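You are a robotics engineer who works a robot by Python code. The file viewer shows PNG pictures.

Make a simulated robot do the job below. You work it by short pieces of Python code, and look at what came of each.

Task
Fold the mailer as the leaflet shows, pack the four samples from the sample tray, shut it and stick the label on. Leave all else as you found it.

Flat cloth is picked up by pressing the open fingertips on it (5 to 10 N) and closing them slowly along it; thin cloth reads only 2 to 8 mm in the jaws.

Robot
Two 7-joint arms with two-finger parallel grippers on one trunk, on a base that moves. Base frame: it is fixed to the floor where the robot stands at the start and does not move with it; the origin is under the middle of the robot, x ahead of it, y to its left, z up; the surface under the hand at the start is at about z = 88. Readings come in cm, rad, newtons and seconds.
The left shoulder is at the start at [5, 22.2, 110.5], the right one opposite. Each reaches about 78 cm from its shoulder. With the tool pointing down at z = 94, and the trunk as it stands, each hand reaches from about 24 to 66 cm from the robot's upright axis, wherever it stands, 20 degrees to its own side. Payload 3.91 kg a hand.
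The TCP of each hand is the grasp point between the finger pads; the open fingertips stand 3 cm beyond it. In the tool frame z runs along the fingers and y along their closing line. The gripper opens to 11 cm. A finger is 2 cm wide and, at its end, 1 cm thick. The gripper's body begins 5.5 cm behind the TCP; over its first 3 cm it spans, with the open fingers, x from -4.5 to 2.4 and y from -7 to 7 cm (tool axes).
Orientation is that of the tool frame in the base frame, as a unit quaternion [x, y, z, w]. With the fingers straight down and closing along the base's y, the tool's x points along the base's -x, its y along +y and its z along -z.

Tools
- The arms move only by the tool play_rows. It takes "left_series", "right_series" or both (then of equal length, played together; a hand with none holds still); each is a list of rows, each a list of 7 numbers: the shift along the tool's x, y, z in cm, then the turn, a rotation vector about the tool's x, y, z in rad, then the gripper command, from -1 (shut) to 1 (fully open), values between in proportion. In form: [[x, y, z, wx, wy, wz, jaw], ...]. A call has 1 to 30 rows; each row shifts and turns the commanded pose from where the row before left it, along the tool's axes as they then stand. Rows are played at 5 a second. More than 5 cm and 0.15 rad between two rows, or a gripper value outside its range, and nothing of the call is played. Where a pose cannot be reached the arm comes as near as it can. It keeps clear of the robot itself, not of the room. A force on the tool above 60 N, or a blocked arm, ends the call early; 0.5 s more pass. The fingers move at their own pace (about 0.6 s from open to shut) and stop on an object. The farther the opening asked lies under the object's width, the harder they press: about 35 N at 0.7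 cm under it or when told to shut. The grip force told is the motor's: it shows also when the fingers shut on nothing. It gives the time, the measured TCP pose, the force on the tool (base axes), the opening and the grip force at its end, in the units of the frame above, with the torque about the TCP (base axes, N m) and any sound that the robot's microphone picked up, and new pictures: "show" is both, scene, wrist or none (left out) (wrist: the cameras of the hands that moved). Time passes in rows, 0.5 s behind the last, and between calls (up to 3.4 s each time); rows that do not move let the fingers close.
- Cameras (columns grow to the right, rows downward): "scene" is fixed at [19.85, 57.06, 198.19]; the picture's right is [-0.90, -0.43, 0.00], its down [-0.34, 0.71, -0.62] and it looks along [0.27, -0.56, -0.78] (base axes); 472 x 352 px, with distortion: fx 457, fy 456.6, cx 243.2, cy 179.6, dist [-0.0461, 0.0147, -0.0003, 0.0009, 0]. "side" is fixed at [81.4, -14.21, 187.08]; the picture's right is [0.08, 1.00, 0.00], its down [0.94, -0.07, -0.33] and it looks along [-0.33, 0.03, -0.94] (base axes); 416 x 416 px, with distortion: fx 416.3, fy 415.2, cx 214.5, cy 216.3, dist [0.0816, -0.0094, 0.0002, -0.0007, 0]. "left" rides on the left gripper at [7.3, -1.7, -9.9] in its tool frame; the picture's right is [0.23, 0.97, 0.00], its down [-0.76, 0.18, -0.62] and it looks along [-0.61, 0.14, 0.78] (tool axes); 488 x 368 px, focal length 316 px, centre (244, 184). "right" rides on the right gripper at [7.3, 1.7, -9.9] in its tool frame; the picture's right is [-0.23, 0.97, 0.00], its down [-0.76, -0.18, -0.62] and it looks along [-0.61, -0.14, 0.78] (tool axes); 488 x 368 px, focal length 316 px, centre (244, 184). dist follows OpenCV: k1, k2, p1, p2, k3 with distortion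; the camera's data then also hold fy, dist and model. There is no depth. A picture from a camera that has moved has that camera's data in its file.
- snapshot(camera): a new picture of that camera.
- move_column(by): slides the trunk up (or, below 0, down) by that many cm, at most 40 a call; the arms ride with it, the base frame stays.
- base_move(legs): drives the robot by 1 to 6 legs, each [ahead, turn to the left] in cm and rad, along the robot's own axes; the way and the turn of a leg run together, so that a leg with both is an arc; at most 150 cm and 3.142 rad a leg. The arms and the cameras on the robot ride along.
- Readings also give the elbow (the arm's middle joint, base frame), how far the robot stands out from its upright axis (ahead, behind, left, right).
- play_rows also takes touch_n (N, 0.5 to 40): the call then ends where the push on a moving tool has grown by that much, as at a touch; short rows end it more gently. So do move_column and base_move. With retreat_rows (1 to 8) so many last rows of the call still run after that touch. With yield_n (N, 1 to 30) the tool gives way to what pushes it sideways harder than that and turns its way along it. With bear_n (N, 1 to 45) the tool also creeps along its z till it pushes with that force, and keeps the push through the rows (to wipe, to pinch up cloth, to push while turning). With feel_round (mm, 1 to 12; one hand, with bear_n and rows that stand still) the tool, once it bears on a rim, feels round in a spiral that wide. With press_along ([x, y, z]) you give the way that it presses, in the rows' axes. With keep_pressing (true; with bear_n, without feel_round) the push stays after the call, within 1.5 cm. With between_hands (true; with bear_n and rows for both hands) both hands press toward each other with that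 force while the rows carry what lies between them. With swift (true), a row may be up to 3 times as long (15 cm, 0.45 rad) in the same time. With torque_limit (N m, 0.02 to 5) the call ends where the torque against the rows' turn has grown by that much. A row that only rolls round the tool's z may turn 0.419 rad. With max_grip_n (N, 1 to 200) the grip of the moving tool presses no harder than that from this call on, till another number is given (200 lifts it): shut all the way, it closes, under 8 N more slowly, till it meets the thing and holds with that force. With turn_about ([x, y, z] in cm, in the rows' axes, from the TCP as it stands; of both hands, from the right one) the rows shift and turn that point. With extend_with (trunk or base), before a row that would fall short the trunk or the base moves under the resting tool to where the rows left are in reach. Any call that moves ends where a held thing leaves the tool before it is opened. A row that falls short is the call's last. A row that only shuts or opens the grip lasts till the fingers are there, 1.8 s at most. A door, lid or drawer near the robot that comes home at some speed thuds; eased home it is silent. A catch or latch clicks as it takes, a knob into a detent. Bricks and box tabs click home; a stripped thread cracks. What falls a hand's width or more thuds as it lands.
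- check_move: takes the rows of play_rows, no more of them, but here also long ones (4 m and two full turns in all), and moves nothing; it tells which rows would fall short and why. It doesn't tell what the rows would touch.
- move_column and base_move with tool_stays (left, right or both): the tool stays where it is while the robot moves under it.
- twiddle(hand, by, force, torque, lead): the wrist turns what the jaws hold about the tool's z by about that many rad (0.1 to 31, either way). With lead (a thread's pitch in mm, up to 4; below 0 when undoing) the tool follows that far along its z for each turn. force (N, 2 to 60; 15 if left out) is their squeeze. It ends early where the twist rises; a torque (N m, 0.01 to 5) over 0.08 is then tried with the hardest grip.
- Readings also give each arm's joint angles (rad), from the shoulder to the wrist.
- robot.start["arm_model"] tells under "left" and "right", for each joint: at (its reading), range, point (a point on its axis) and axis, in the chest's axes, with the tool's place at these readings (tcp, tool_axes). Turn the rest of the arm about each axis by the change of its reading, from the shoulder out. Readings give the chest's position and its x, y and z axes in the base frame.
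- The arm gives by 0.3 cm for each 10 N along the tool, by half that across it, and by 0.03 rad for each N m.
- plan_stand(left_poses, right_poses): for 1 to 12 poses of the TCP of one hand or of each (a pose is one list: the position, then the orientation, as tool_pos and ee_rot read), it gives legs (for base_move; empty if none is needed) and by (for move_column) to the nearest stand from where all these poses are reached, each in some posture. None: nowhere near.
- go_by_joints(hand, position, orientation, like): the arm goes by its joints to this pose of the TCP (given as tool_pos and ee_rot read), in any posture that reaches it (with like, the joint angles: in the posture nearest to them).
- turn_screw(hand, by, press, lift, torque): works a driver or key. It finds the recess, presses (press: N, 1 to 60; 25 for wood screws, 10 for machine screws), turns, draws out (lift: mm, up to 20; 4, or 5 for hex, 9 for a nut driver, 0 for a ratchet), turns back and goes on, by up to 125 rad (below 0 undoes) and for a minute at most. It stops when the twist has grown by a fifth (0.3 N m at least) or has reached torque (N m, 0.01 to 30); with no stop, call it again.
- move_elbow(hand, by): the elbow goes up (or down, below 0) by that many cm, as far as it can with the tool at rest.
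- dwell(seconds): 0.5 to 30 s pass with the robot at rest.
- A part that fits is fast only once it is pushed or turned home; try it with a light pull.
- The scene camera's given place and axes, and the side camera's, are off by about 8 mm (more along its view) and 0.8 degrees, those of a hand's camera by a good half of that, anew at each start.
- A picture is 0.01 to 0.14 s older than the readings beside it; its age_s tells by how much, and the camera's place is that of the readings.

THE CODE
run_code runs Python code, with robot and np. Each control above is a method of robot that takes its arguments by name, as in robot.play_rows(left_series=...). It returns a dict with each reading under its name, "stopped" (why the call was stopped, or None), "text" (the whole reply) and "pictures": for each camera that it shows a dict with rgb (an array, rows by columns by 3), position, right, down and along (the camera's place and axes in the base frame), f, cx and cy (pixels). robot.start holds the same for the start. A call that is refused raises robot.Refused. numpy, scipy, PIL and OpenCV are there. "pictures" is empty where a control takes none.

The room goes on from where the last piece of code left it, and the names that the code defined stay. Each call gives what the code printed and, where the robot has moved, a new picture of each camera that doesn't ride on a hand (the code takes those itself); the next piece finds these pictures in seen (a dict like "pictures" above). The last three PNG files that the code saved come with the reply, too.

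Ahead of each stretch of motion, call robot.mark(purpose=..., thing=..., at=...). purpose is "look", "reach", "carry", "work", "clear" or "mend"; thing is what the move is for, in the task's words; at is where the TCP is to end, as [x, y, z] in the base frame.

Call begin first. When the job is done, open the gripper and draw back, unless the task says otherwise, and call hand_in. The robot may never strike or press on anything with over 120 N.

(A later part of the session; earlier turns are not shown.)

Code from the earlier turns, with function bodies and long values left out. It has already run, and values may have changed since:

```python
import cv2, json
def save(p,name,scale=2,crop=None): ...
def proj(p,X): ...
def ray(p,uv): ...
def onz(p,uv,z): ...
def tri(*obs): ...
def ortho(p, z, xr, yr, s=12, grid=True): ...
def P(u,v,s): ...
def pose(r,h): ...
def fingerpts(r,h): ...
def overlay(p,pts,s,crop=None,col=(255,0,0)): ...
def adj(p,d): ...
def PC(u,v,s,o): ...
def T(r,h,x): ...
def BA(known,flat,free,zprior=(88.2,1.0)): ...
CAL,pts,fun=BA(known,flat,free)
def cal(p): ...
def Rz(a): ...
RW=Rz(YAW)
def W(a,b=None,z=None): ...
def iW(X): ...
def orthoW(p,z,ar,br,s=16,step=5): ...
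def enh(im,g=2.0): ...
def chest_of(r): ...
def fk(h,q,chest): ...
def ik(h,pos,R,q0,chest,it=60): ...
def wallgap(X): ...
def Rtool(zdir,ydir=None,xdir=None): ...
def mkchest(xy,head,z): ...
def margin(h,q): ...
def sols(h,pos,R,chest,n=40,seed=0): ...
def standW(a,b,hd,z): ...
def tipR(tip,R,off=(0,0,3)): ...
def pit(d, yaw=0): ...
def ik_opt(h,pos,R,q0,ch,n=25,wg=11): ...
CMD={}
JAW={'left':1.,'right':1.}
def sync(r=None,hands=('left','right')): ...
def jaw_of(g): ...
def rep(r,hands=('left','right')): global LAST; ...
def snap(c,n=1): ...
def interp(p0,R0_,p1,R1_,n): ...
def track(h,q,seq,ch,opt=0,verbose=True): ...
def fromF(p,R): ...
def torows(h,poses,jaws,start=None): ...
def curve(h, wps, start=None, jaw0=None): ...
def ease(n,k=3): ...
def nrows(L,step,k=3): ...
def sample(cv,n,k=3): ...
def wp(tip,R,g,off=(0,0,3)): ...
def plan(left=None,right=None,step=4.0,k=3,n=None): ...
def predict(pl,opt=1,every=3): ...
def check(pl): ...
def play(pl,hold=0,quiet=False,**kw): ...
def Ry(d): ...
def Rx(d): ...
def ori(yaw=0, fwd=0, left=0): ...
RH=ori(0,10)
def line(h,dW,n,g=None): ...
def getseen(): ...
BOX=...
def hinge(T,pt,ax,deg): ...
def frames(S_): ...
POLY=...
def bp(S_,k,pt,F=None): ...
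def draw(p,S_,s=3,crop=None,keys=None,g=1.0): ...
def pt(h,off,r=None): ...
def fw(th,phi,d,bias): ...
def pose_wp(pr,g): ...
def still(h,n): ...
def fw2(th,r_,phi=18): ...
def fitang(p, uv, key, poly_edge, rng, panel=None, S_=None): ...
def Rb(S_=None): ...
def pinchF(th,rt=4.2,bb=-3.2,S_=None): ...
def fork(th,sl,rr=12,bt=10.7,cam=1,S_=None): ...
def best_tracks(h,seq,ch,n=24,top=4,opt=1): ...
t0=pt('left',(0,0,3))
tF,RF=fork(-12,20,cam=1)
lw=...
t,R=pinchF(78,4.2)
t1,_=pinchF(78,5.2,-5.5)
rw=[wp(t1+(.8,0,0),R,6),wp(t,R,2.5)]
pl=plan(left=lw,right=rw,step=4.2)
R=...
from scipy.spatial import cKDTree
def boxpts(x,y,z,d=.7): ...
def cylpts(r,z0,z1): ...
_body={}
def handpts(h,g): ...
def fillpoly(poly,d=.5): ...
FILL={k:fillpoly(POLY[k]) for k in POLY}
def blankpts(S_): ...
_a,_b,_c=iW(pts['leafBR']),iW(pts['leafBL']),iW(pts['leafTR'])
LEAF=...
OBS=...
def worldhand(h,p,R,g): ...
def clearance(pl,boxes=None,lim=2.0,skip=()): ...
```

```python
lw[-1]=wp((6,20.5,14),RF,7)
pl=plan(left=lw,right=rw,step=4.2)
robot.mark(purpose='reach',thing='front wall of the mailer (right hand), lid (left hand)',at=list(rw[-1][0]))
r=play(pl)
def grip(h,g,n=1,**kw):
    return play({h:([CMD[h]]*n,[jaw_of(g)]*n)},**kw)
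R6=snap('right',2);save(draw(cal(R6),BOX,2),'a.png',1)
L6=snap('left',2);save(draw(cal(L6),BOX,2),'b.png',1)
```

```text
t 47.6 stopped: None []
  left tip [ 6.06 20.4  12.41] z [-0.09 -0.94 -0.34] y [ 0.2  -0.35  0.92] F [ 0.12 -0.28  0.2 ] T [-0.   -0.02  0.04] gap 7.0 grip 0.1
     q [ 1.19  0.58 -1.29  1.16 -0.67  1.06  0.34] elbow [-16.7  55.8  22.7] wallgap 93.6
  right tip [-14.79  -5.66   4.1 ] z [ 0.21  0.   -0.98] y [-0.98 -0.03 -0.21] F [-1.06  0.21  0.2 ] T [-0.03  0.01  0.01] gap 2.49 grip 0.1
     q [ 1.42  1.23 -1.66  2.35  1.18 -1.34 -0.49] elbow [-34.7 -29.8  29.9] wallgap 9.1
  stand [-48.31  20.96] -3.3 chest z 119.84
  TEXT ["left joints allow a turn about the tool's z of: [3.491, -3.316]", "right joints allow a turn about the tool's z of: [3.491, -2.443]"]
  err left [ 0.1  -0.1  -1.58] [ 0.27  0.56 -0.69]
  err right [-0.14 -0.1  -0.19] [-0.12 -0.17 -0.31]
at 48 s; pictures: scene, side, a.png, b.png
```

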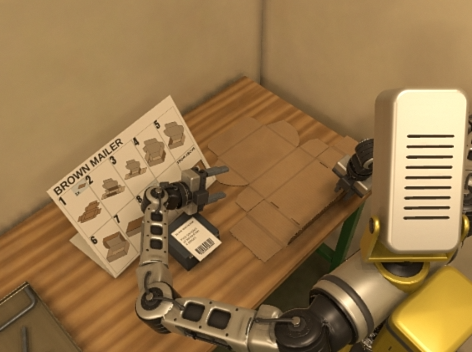

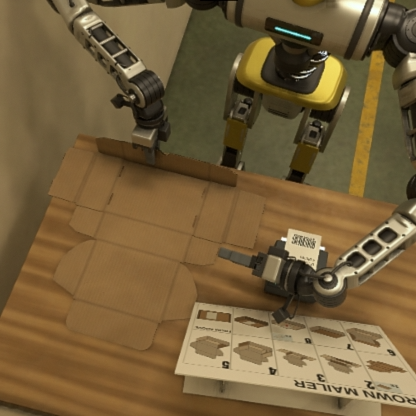

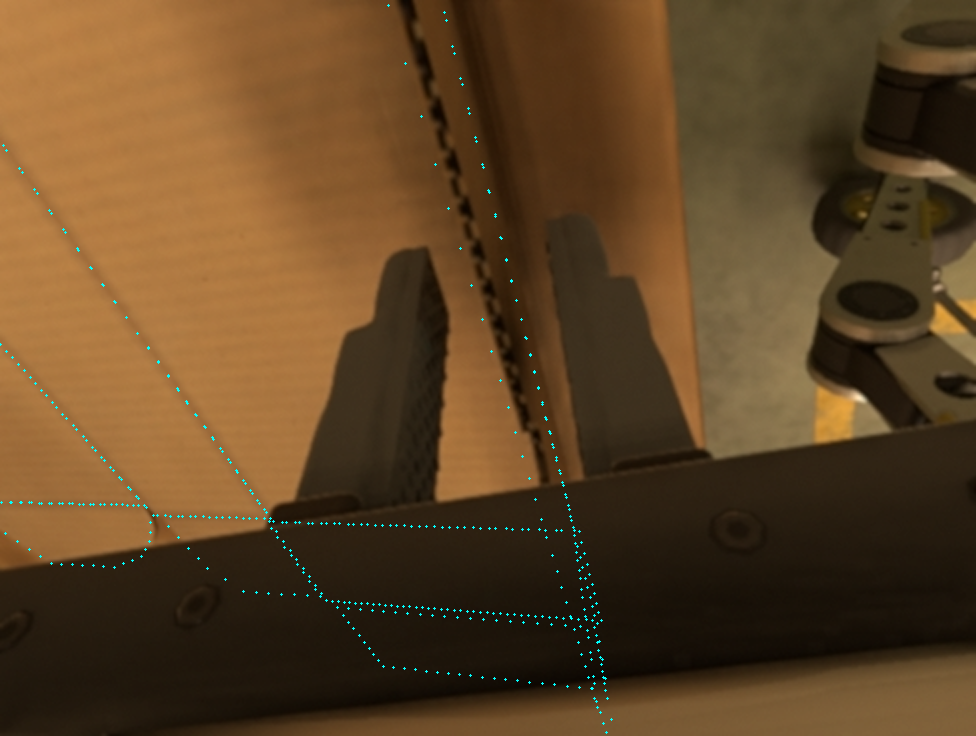

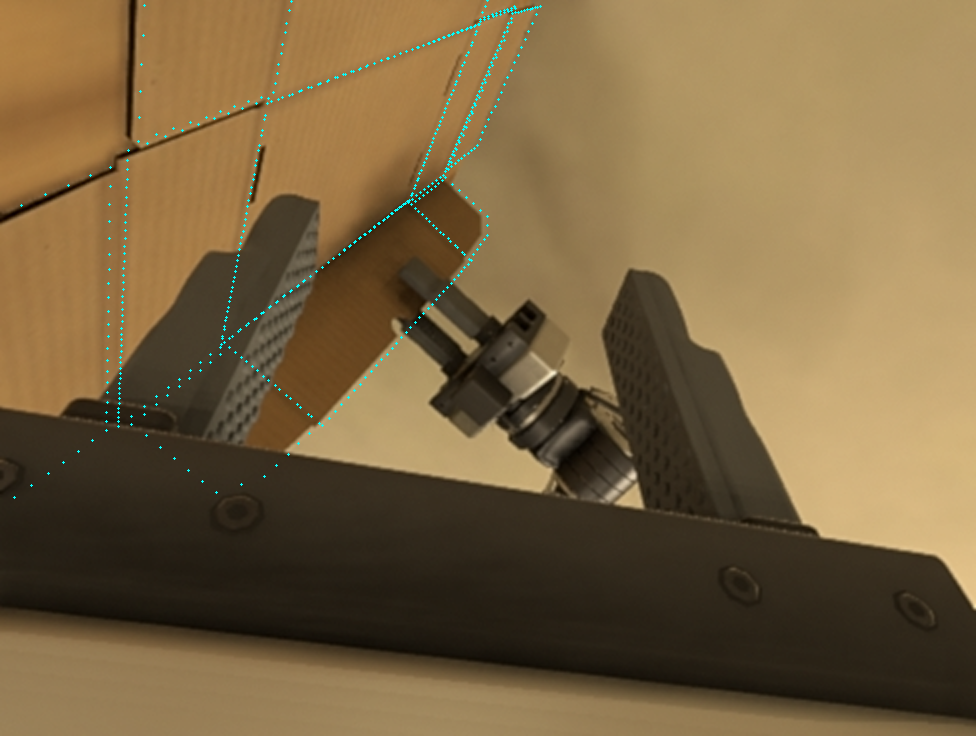

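```python
sync()
r=grip('right',0,max_grip_n=20)
def arcF(ths,S_=None): return [wp(*pinchF(th,S_=S_),0) for th in ths]
pl=plan(right=arcF((80,95,110,122,135)),step=3.6,k=2);predict(pl)
robot.mark(purpose='work',thing='front wall of the mailer (crease it)',at=list(pl['right'][0][-1][0]))
r=play(pl,hold=3)
V=getseen();L6=snap('left',2);BOX['F']=135
save(draw(cal(L6),BOX,2),'b.png',1);save(draw(V['side'],BOX,4,(20,90,300,380),g=1.5),'a.png',1)
```

```text
t 48.7 stopped: None []
  right tip [-14.8   -5.64   4.09] z [ 0.21  0.   -0.98] y [-0.98 -0.03 -0.21] F [-0.4 -0.6 -0.2] T [-0.01 -0.06  0.07] gap 0.24 grip 34.4
     q [ 1.42  1.23 -1.67  2.35  1.18 -1.34 -0.49] elbow [-34.7 -29.8  29.9] wallgap 9.1
  stand [-48.31  20.96] -3.3 chest z 119.84
  TEXT ["right joints allow a turn about the tool's z of: [3.491, -2.443]"]
  err right [-0.01  0.02 -0.01] [-0.01  0.01  0.09]
 pred right 10 rows [ 1.55  0.53 -2.03  1.16  2.12 -1.84 -1.1 ] e 0.000 margin 0.17 wallgap 9 elbow [-19. -17.  31.] wrist [ 5. -5. 19.]
t 51.4 stopped: None []
  right tip [-10.65  -5.49   3.33] z [-0.71 -0.03 -0.71] y [-0.71 -0.03  0.71] F [-0.18 -0.08  0.6 ] T [-0.16 -0.21  0.02] gap 0.29 grip 22.2
     q [ 1.44  0.56 -1.81  1.16  1.97 -1.93 -1.05] elbow [-19.7 -17.4  28. ] wallgap 20.6
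  stand [-48.31  20.96] -3.3 chest z 120.25
  TEXT ["right joints allow a turn about the tool's z of: [4.189, -1.92]"]
  err right [ 0.16 -0.07  0.19] [ 0.03 -0.12  0.21]
at 51 s; pictures: scene, side, b.png, a.png
```

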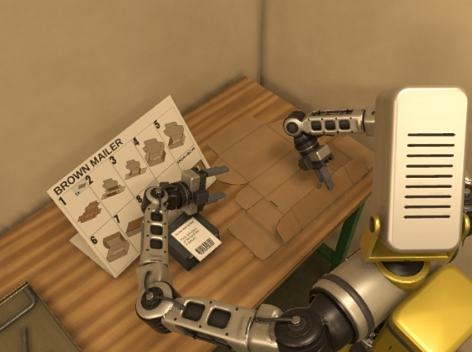

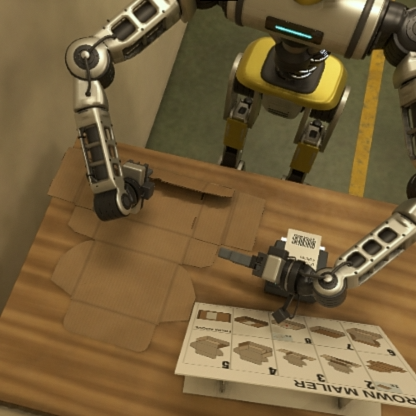

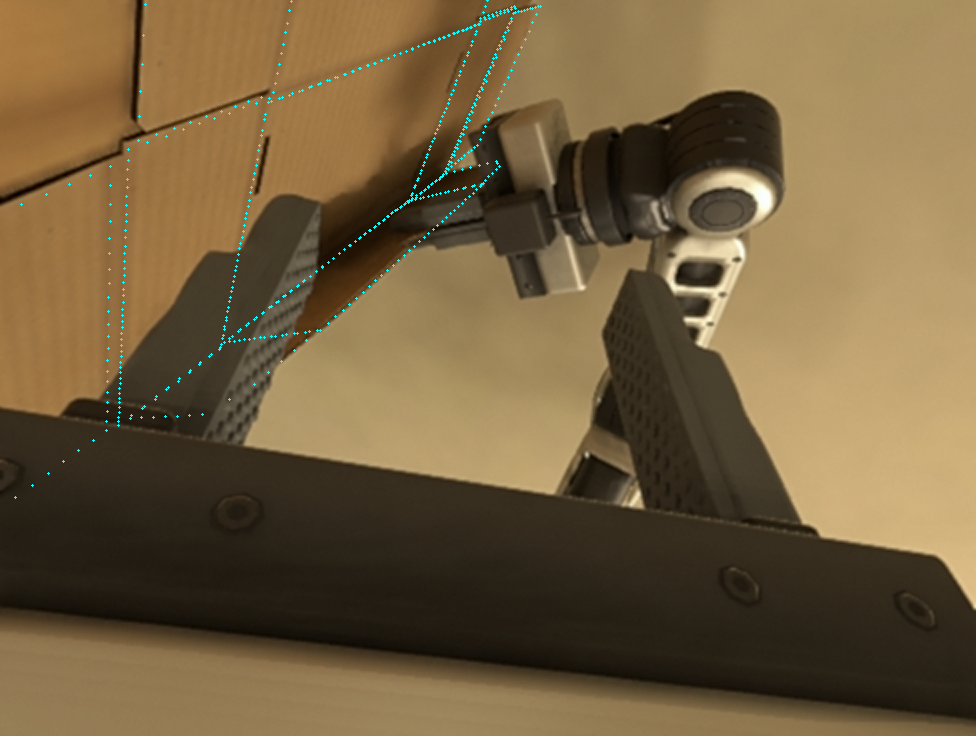

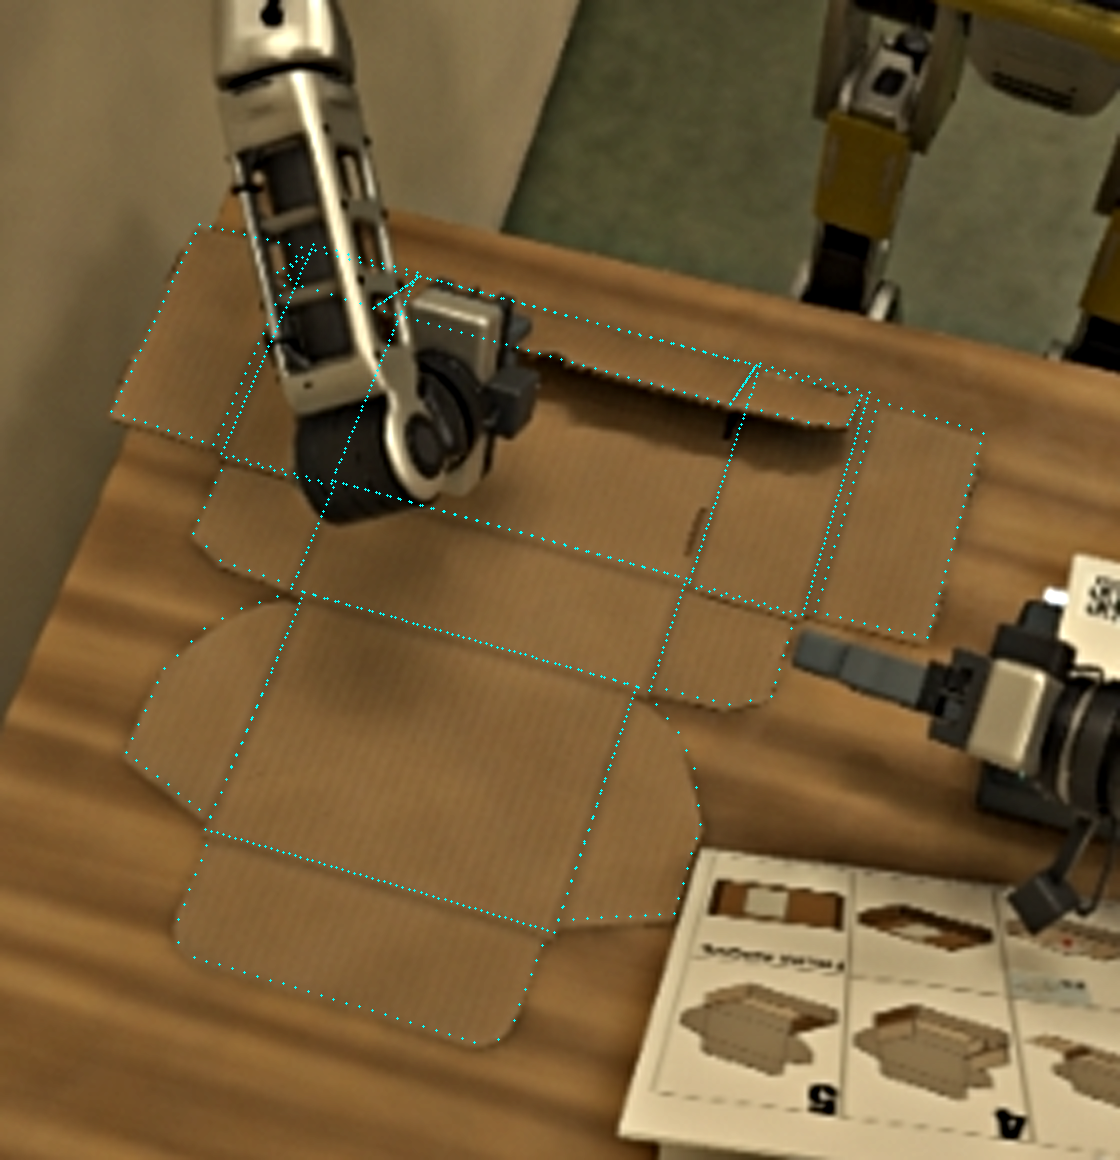

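```python
B2=dict(BOX,a=-12.5,b=-2.5,yaw=0,z=11.25)
Bm=dict(BOX,a=-8,b=-2.5,yaw=0,z=3)
pl=plan(right=arcF((120,105,92))+arcF((90,),Bm)+arcF((90,),B2),step=3.4);predict(pl)
robot.mark(purpose='carry',thing='mailer blank (raise it to get under the lid)',at=list(pl['right'][0][-1][0]))
r=play(pl,hold=2)
def frames(S_):
    T0=np.eye(4);T0[:3,:3]=Rz(np.radians(S_['yaw']));T0[:3,3]=[S_['a'],S_['b'],S_['z']]
    T0=hinge(T0,(-7.55,0),(0,1,0),S_.get('pitch',0));T0=hinge(T0,(0,0),(1,0,0),S_.get('roll',0))
    F={'base':T0};F['F']=hinge(T0,(-7.55,0),(0,1,0),S_['F']);F['B']=hinge(T0,(7.55,0),(0,-1,0),S_['B'])
    F['L']=hinge(F['B'],(14.9,0),(0,-1,0),S_['L']);F['T']=hinge(F['L'],(29.9,0),(0,-1,0),S_['T'])
    for n,s in(('L',1),('R',-1)):
        F['eF'+n]=hinge(F['F'],(0,s*11.55),(s,0,0),S_['eF'+n]);F['eB'+n]=hinge(F['B'],(0,s*11.55),(s,0,0),S_['eB'+n])
        F['s'+n]=hinge(T0,(0,s*11.8),(s,0,0),S_['s'+n]);F['p1'+n]=hinge(F['s'+n],(0,s*19.1),(s,0,0),S_['p1'+n]);F['p2'+n]=hinge(F['p1'+n],(0,s*19.8),(s,0,0),S_['p2'+n])
        F['d'+n]=hinge(F['L'],(0,s*10.7),(s,0,0),S_['d'+n])
    return F
BOX=dict(B2,pitch=14.4,F=75.6)
def views(S_=None,hands=('left',),c1=(20,70,300,380),c2=(170,80,400,270),keys=None):
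    global V
    S_=S_ or BOX;V=getseen()
    for h in hands: V[h]=cal(snap(h,2))
    save(draw(V['side'],S_,4,c1,keys,g=1.4),'a.png',1);save(draw(V['scene'],S_,5,c2,keys,g=1.4),'b.png',1)
    if hands: save(np.vstack([draw(V[h],S_,2,None,keys) for h in hands]),'c.png',1)
views()
```

```text
pred right 13 rows [ 1.95  1.25 -1.76  2.39  1.78 -1.6  -0.5 ] e 0.000 margin 0.13 wallgap 9 elbow [-36. -30.  36.] wrist [-20.  -6.  37.]
t 54.5 stopped: None []
  right tip [-19.73  -5.74  15.54] z [-0.01  0.   -1.  ] y [-1.   -0.01  0.01] F [ 0.26 -0.87 -1.4 ] T [-0.01  0.08  0.02] gap 0.29 grip 21.5
     q [ 1.86  1.25 -1.64  2.37  1.78 -1.65 -0.51] elbow [-35.4 -29.5  34.7] wallgap 9.4
  stand [-48.31  20.96] -3.3 chest z 119.78
  TEXT ["right joints allow a turn about the tool's z of: [3.491, -2.443]"]
  err right [ 0.34 -0.04  0.16] [0.09 0.35 0.32]
at 55 s; pictures: scene, side, a.png, b.png, c.png
```

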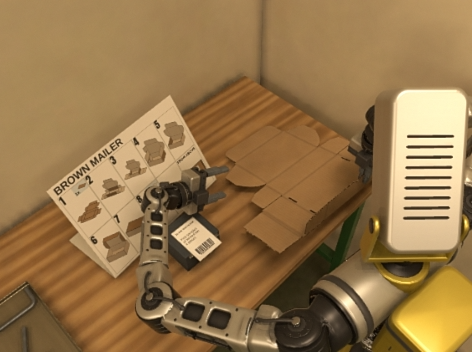

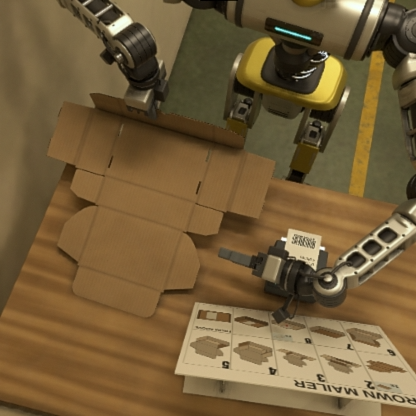

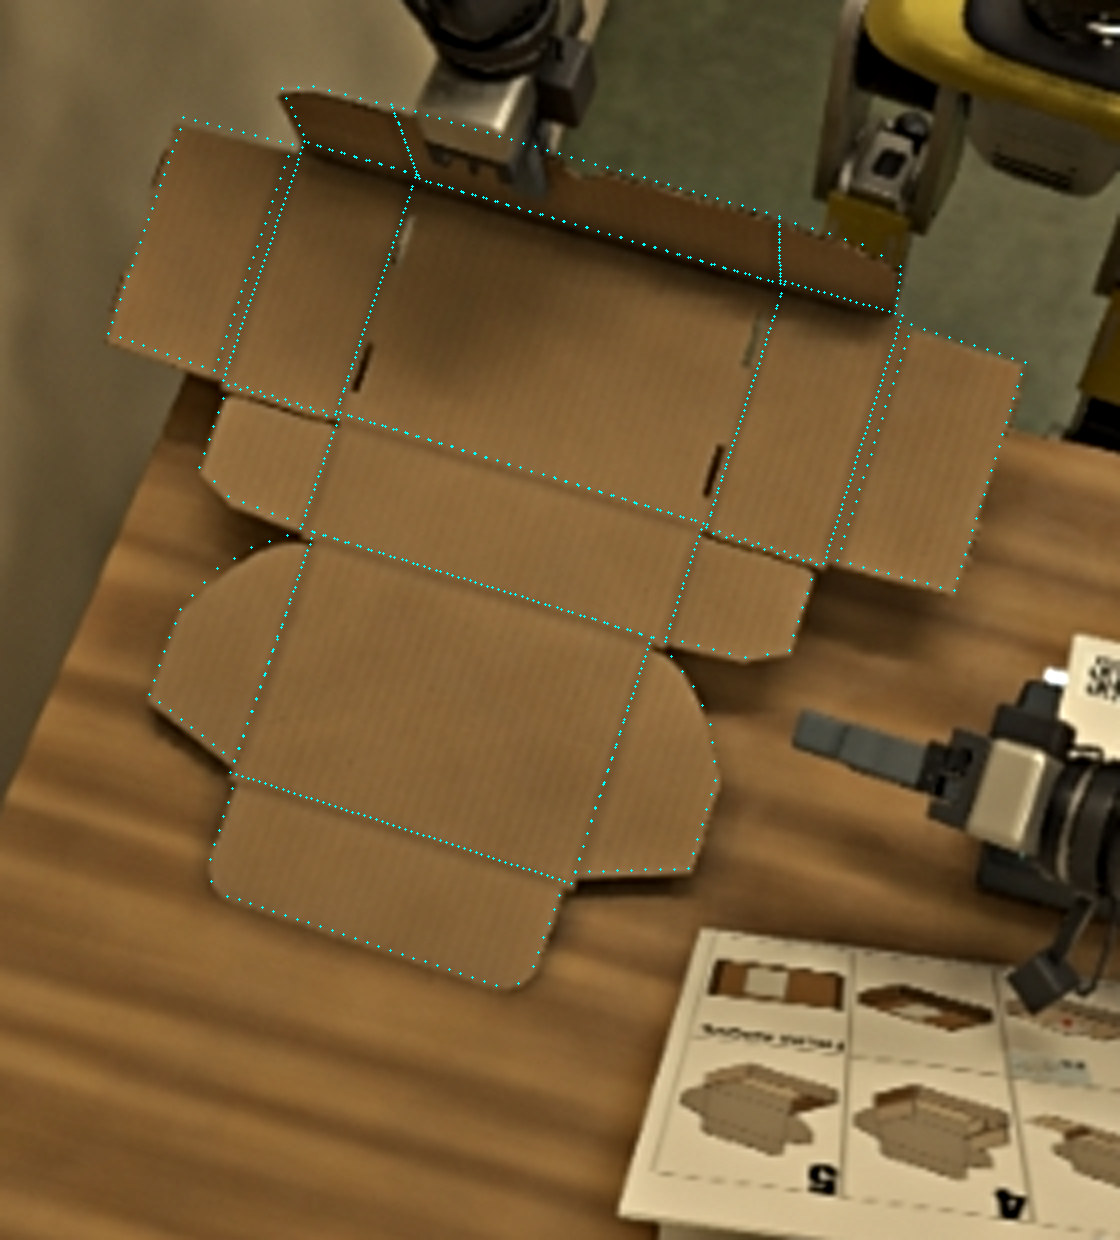

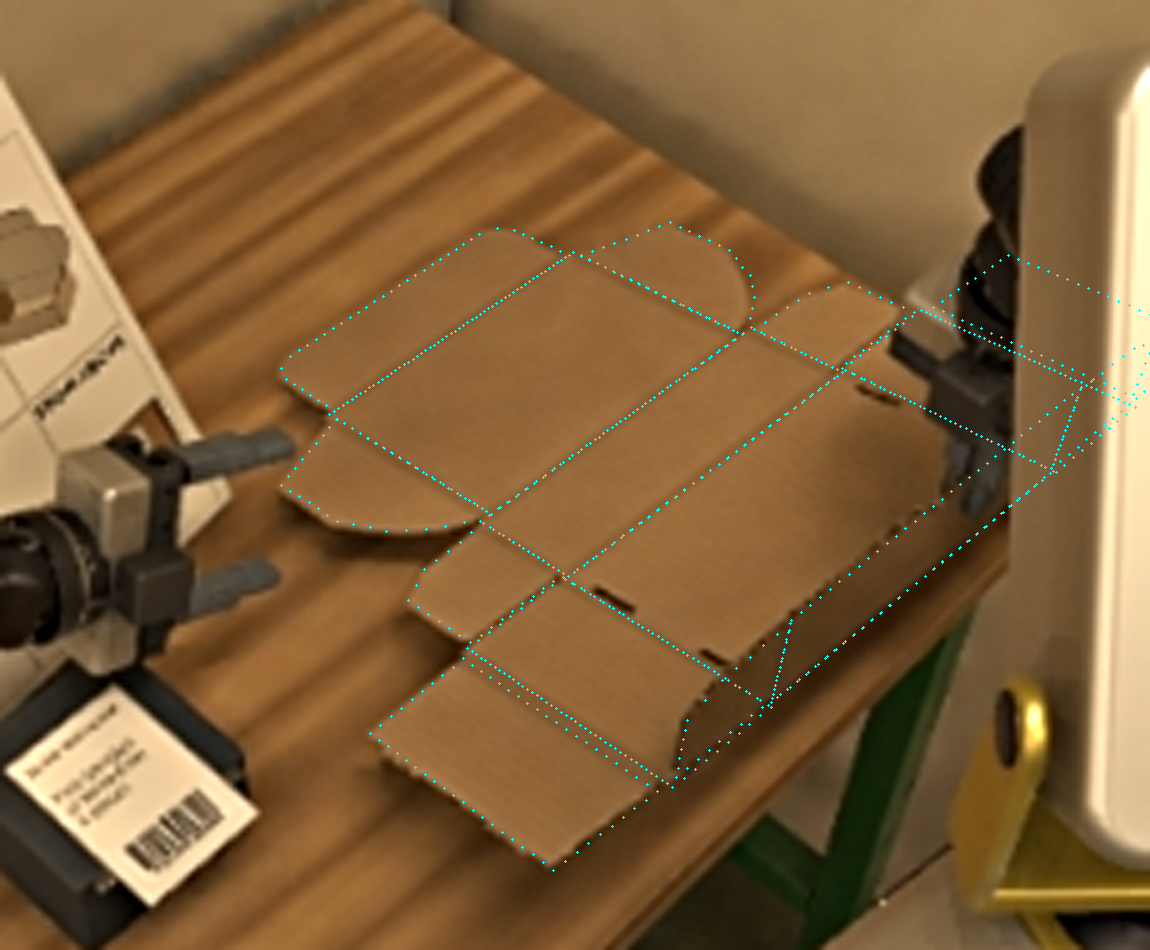

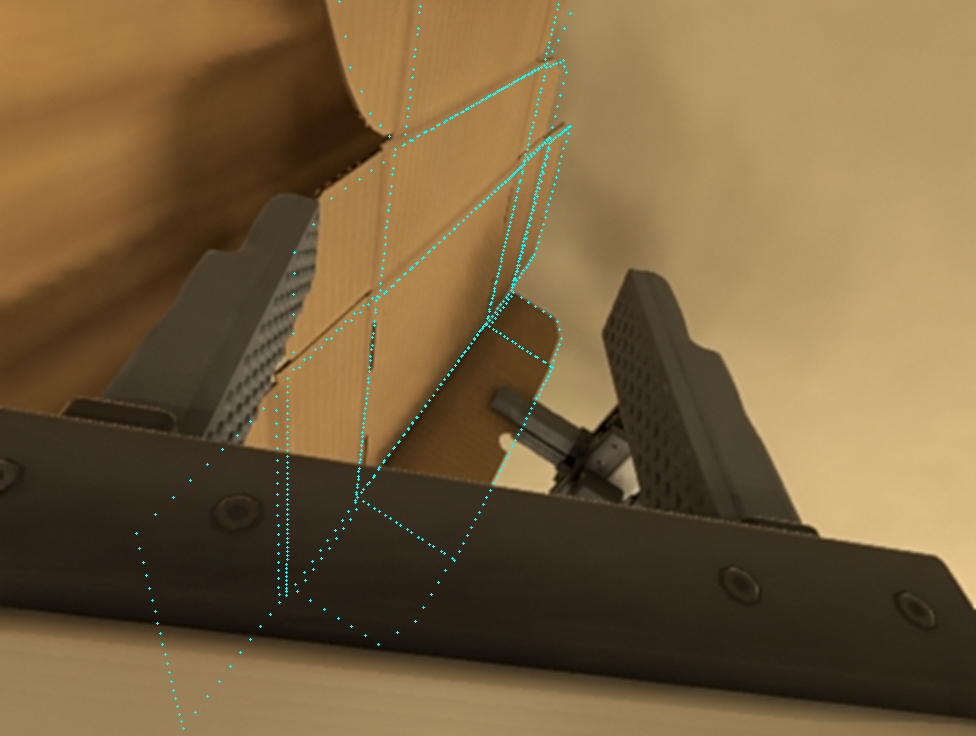

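```python
BOX['a']=-12.2
sync(hands=['left'])
def Rfork(th,sl,yaw=0):
    F=Rz(np.radians(yaw))@Ry(-th);s=np.radians(sl)
    return Rtool(F@[0,-np.cos(s),-np.sin(s)],xdir=F@[1,0,0])
def LP(g): return (0,-g/2,3)
R_=Rfork(0,19)
lw=[wp((6.7,17.5,4.6),Rfork(-4,20),10.5,LP(10.5)),wp((6.9,13.5,2.9),R_,11,LP(11)),wp((7.0,8.0,1.7),R_,11,LP(11))]
pl=plan(left=lw,step=2.2);check(pl);clearance(pl)
```

```text
pred left 10 rows [ 1.14  0.21 -1.37  0.92 -0.69  0.79  0.08] e 0.000 margin 0.61 wallgap 64 elbow [-15.  45.  20.] wrist [ 7. 27. 14.]
every row is in reach
 clearance<2.0: {'left/body/dispenser': (0.3, 1), 'left/cam/leaflet': (1.6, 2), 'left/fingers/dispenser': (1.6, 1), 'left/fingers/dL': (0.3, 9), 'left/fingers/table': (0.8, 9), 'left/body/dL': (1.7, 9)}
at 55 s; pictures: scene, side
```

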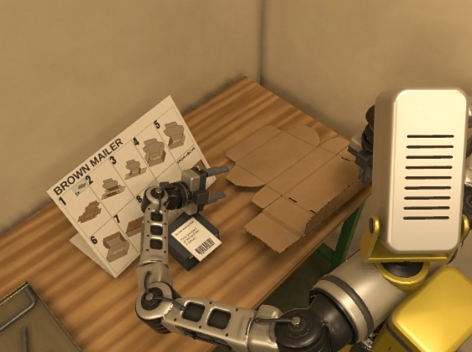

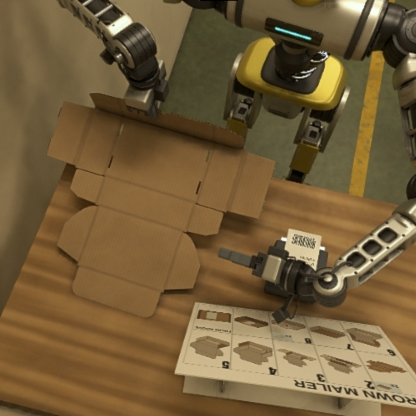

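```python
lw=[wp((5.6,17.8,8.4),Rfork(-8,21),8,LP(8)),wp((6.4,15.2,3.8),Rfork(-2,21),10.5,LP(10.5)),wp((6.8,12.5,2.6),Rfork(0,20),11,LP(11)),wp((7.0,8.2,1.7),R_,11,LP(11))]
pl=plan(left=lw,step=2.2);predict(pl);clearance(pl)
robot.mark(purpose='reach',thing='lid of the mailer',at=list(lw[-1][0]))
r=play(pl)
views()
```

```text
pred left 10 rows [ 1.14  0.21 -1.37  0.92 -0.7   0.8   0.08] e 0.000 margin 0.61 wallgap 65 elbow [-15.  45.  20.] wrist [ 7. 27. 14.]
 clearance<2.0: {'left/body/dispenser': (1.0, 0), 'left/fingers/dL': (0.3, 9), 'left/fingers/table': (0.8, 9), 'left/body/dL': (1.9, 9)}
t 57.0 stopped: None []
  left tip [7.07 6.45 6.99] z [ 0.   -0.95 -0.32] y [ 0.01 -0.32  0.95] F [-0.52  0.98 -0.4 ] T [0.02 0.03 0.02] gap 10.85 grip 0.6
     q [ 1.1   0.21 -1.29  0.92 -0.79  0.82  0.12] elbow [-14.8  45.4  19. ] wallgap 83.1
  stand [-48.31  20.96] -3.3 chest z 119.78
  TEXT ["left joints allow a turn about the tool's z of: [3.142, -3.491]"]
  err left [0.07 0.04 0.08] [-0.13  0.29  0.15]
at 57 s; pictures: scene, side, a.png, b.png, c.png
```

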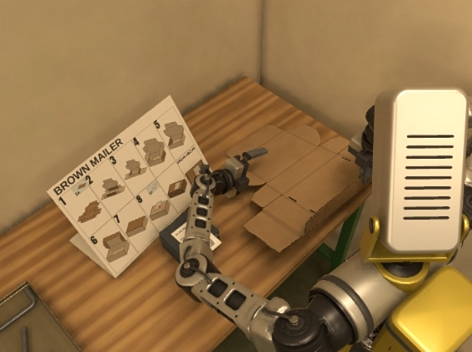

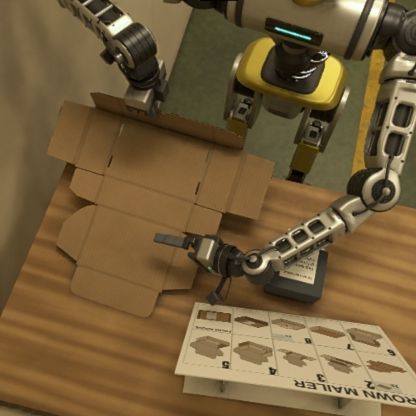

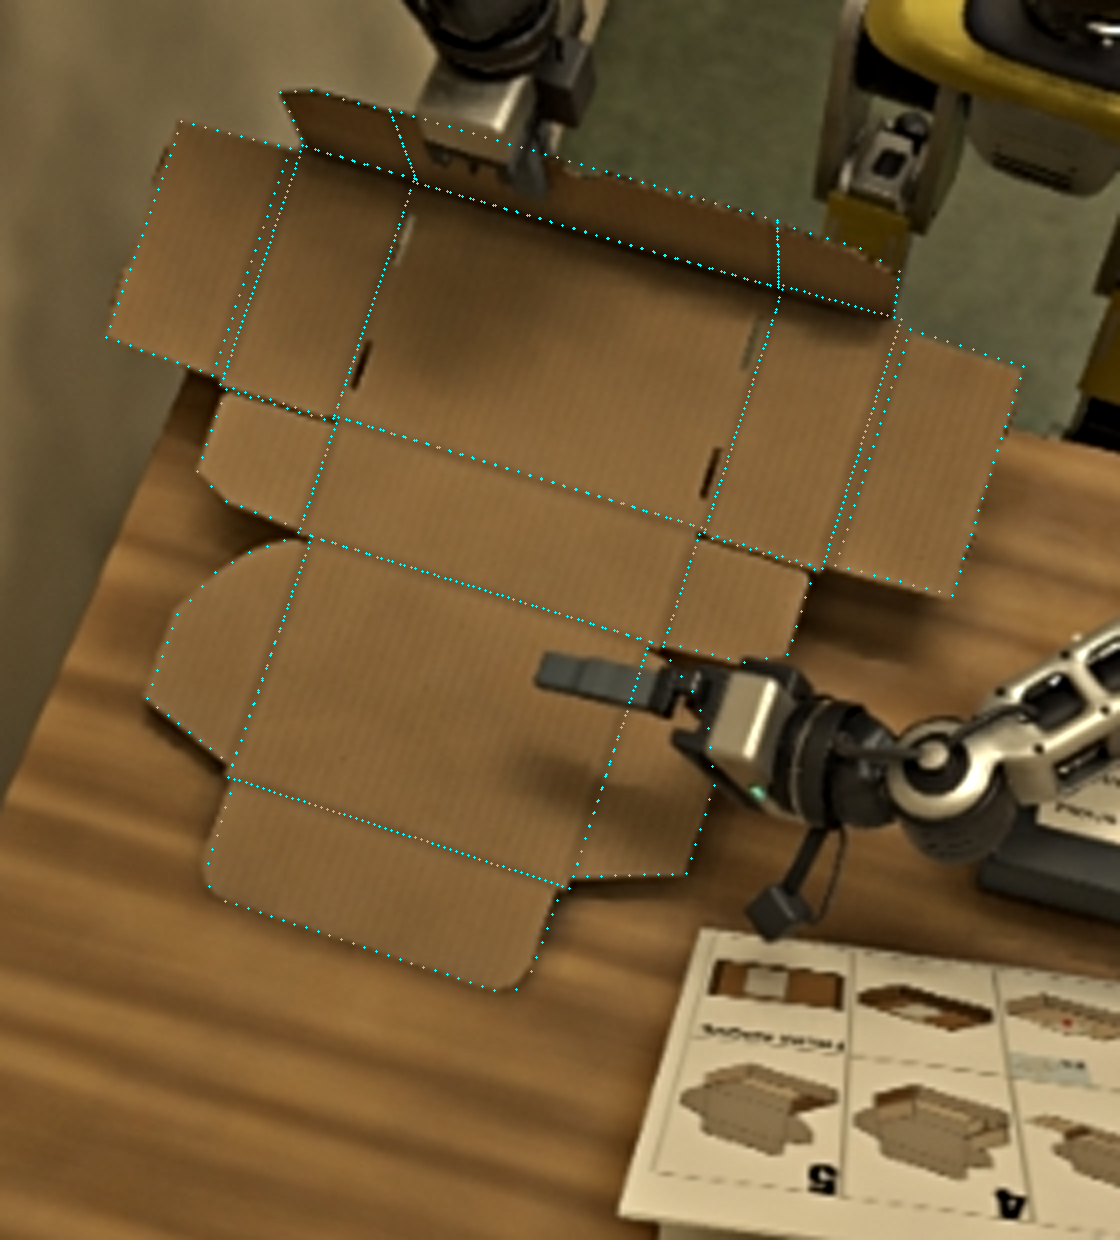

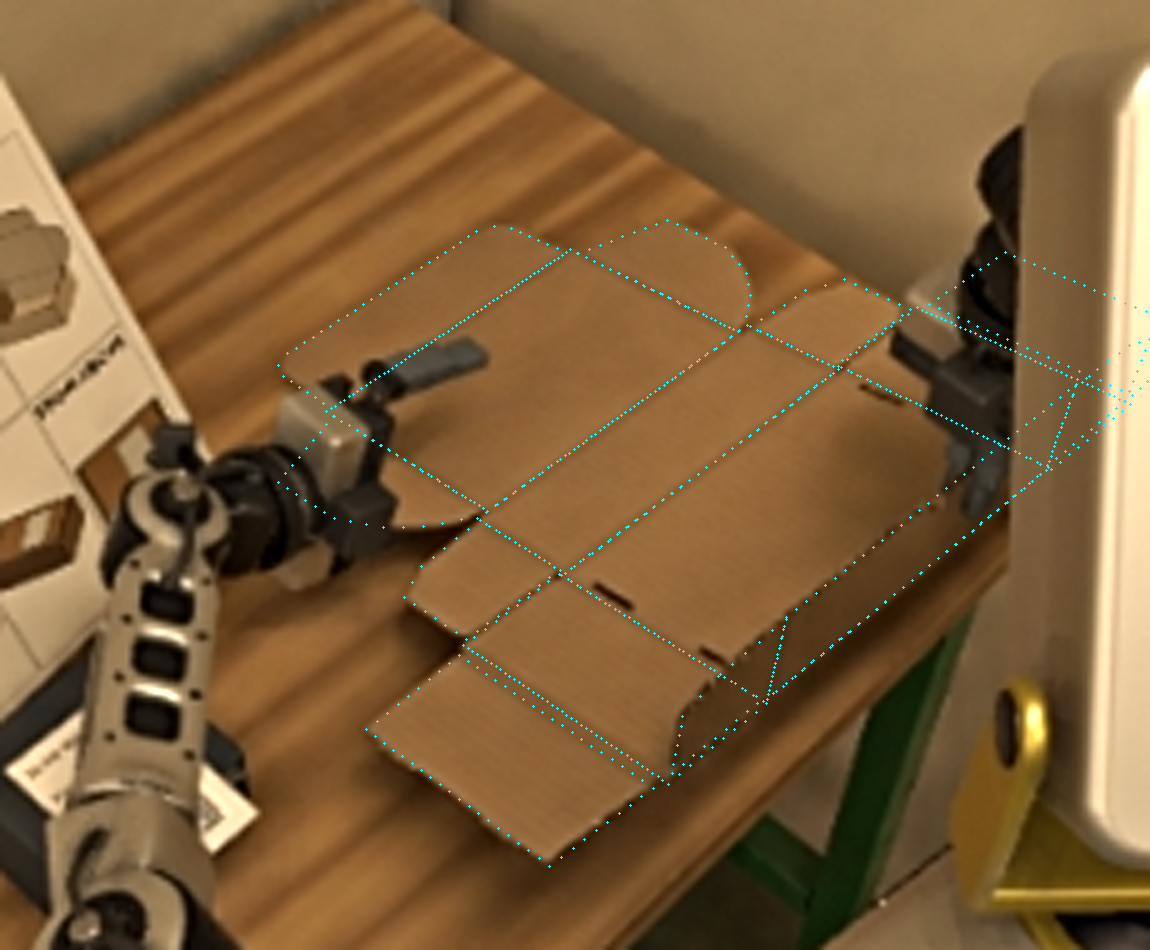

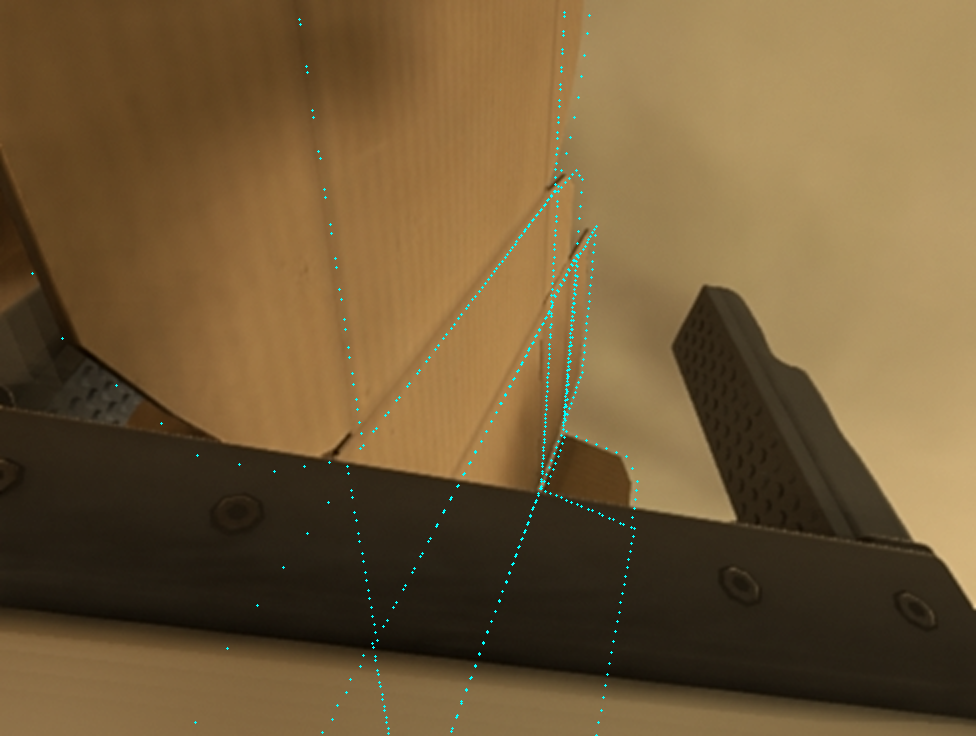

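```python
B3=dict(BOX,a=-12.5,z=.2,pitch=0)
pl=plan(right=[wp(*pinchF(83,S_=B3),0)],step=3);predict(pl)
robot.mark(purpose='carry',thing='mailer blank (lay it down)',at=list(pl['right'][0][-1][0]))
r=play(pl)
IP=(0,-5.5,3)
t,R=pinchF(83,S_=B3)
robot.mark(purpose='work',thing='mailer blank (hold it down)',at=list(tipR((-9.7,-5.7,.3),ori(90,10),IP)))
w=[wp(t+(0,0,.1),R,3.5),wp(t+(1.0,0,.0),R,8),wp(t+(3.6,0,-1.0),ori(90,9),11),wp((-9.8,-5.7,.7),ori(90,10),11,IP)]
pl=plan(right=w,step=1.4,k=1);predict(pl)
r=play(pl)
def press(h,F,n=3):
    r=play(still(h,n),bear_n=F,keep_pressing=True)
    p,R=CMD[h];CMD[h]=(p+R[:,2]*min(.055*F,1.6),R);return r
r=press('right',24);rep(r,['left'])
BOX.update(a=-12.3,z=.25,pitch=0,F=88,B=15,dL=10)
views(hands=('left','right'))
```

```text
pred right 6 rows [ 1.5   1.32 -1.77  2.48  1.24 -1.37 -0.43] e 0.008 margin 0.03 wallgap 9 elbow [-37. -31.  31.] wrist [-23.  -6.  26.]
t 58.9 stopped: None []
  right tip [-20.42  -5.82   4.43] z [ 0.12  0.   -0.99] y [-0.99 -0.   -0.12] F [ 0.76 -0.01 -0.6 ] T [ 0.08 -0.07 -0.08] gap 0.29 grip 21.3
     q [ 1.6   1.32 -1.87  2.49  1.25 -1.35 -0.43] elbow [-37.1 -30.5  31.4] wallgap 8.5
  stand [-48.31  20.96] -3.3 chest z 119.98
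  TEXT ["right joints allow a turn about the tool's z of: [3.316, -2.618]"]
  err right [ 0.16 -0.14  0.13] [0.25 0.36 0.15]
 pred right 7 rows [ 1.23  1.2  -1.62  2.29  1.07 -1.29 -0.47] e 0.000 margin 0.04 wallgap 9 elbow [-34. -29.  28.] wrist [-19.  -6.  21.]
t 60.6 stopped: None []
  right tip [-15.1   -5.77  -0.13] z [ 0.18  0.   -0.98] y [-0.98 -0.   -0.18] F [-0.35  0.07  1.9 ] T [ 0.01 -0.11 -0.03] gap 10.99 grip 0.7
     q [ 1.47  1.18 -1.9   2.28  1.09 -1.2  -0.43] elbow [-33.2 -29.2  30.6] wallgap 9.6
  stand [-48.31  20.96] -3.3 chest z 120.45
  TEXT ["right joints allow a turn about the tool's z of: [3.491, -2.618]"]
  err right [ 0.12 -0.07  0.12] [ 0.03 -0.08  0.16]
t 61.5 stopped: None []
  right tip [-15.07  -5.65  -0.44] z [ 0.17  0.   -0.99] y [-0.99 -0.   -0.17] F [-4.34 -2.58 19.5 ] T [-0.1   0.25 -0.07] gap 10.93 grip 0.1
     q [ 1.46  1.17 -1.91  2.26  1.08 -1.19 -0.43] elbow [-32.8 -29.2  30.3] wallgap 9.6
  stand [-48.32  20.96] -3.3 chest z 120.46
  TEXT ["right joints allow a turn about the tool's z of: [3.491, -2.618]"]
  err right [0. 0. 0.] [0. 0. 0.]
t 61.5 stopped: None []
  left tip [6.9  6.42 6.99] z [ 0.   -0.95 -0.32] y [ 0.   -0.32  0.95] F [ 0.04 -0.09 -2.2 ] T [-0.04 -0.01  0.04] gap 10.84 grip 0.7
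     q [ 1.09  0.2  -1.29  0.9  -0.78  0.82  0.1 ] elbow [-15.2  45.1  19.3] wallgap 82.8
  stand [-48.32  20.96] -3.3 chest z 120.46
at 62 s; pictures: scene, side, a.png, b.png, c.png
```

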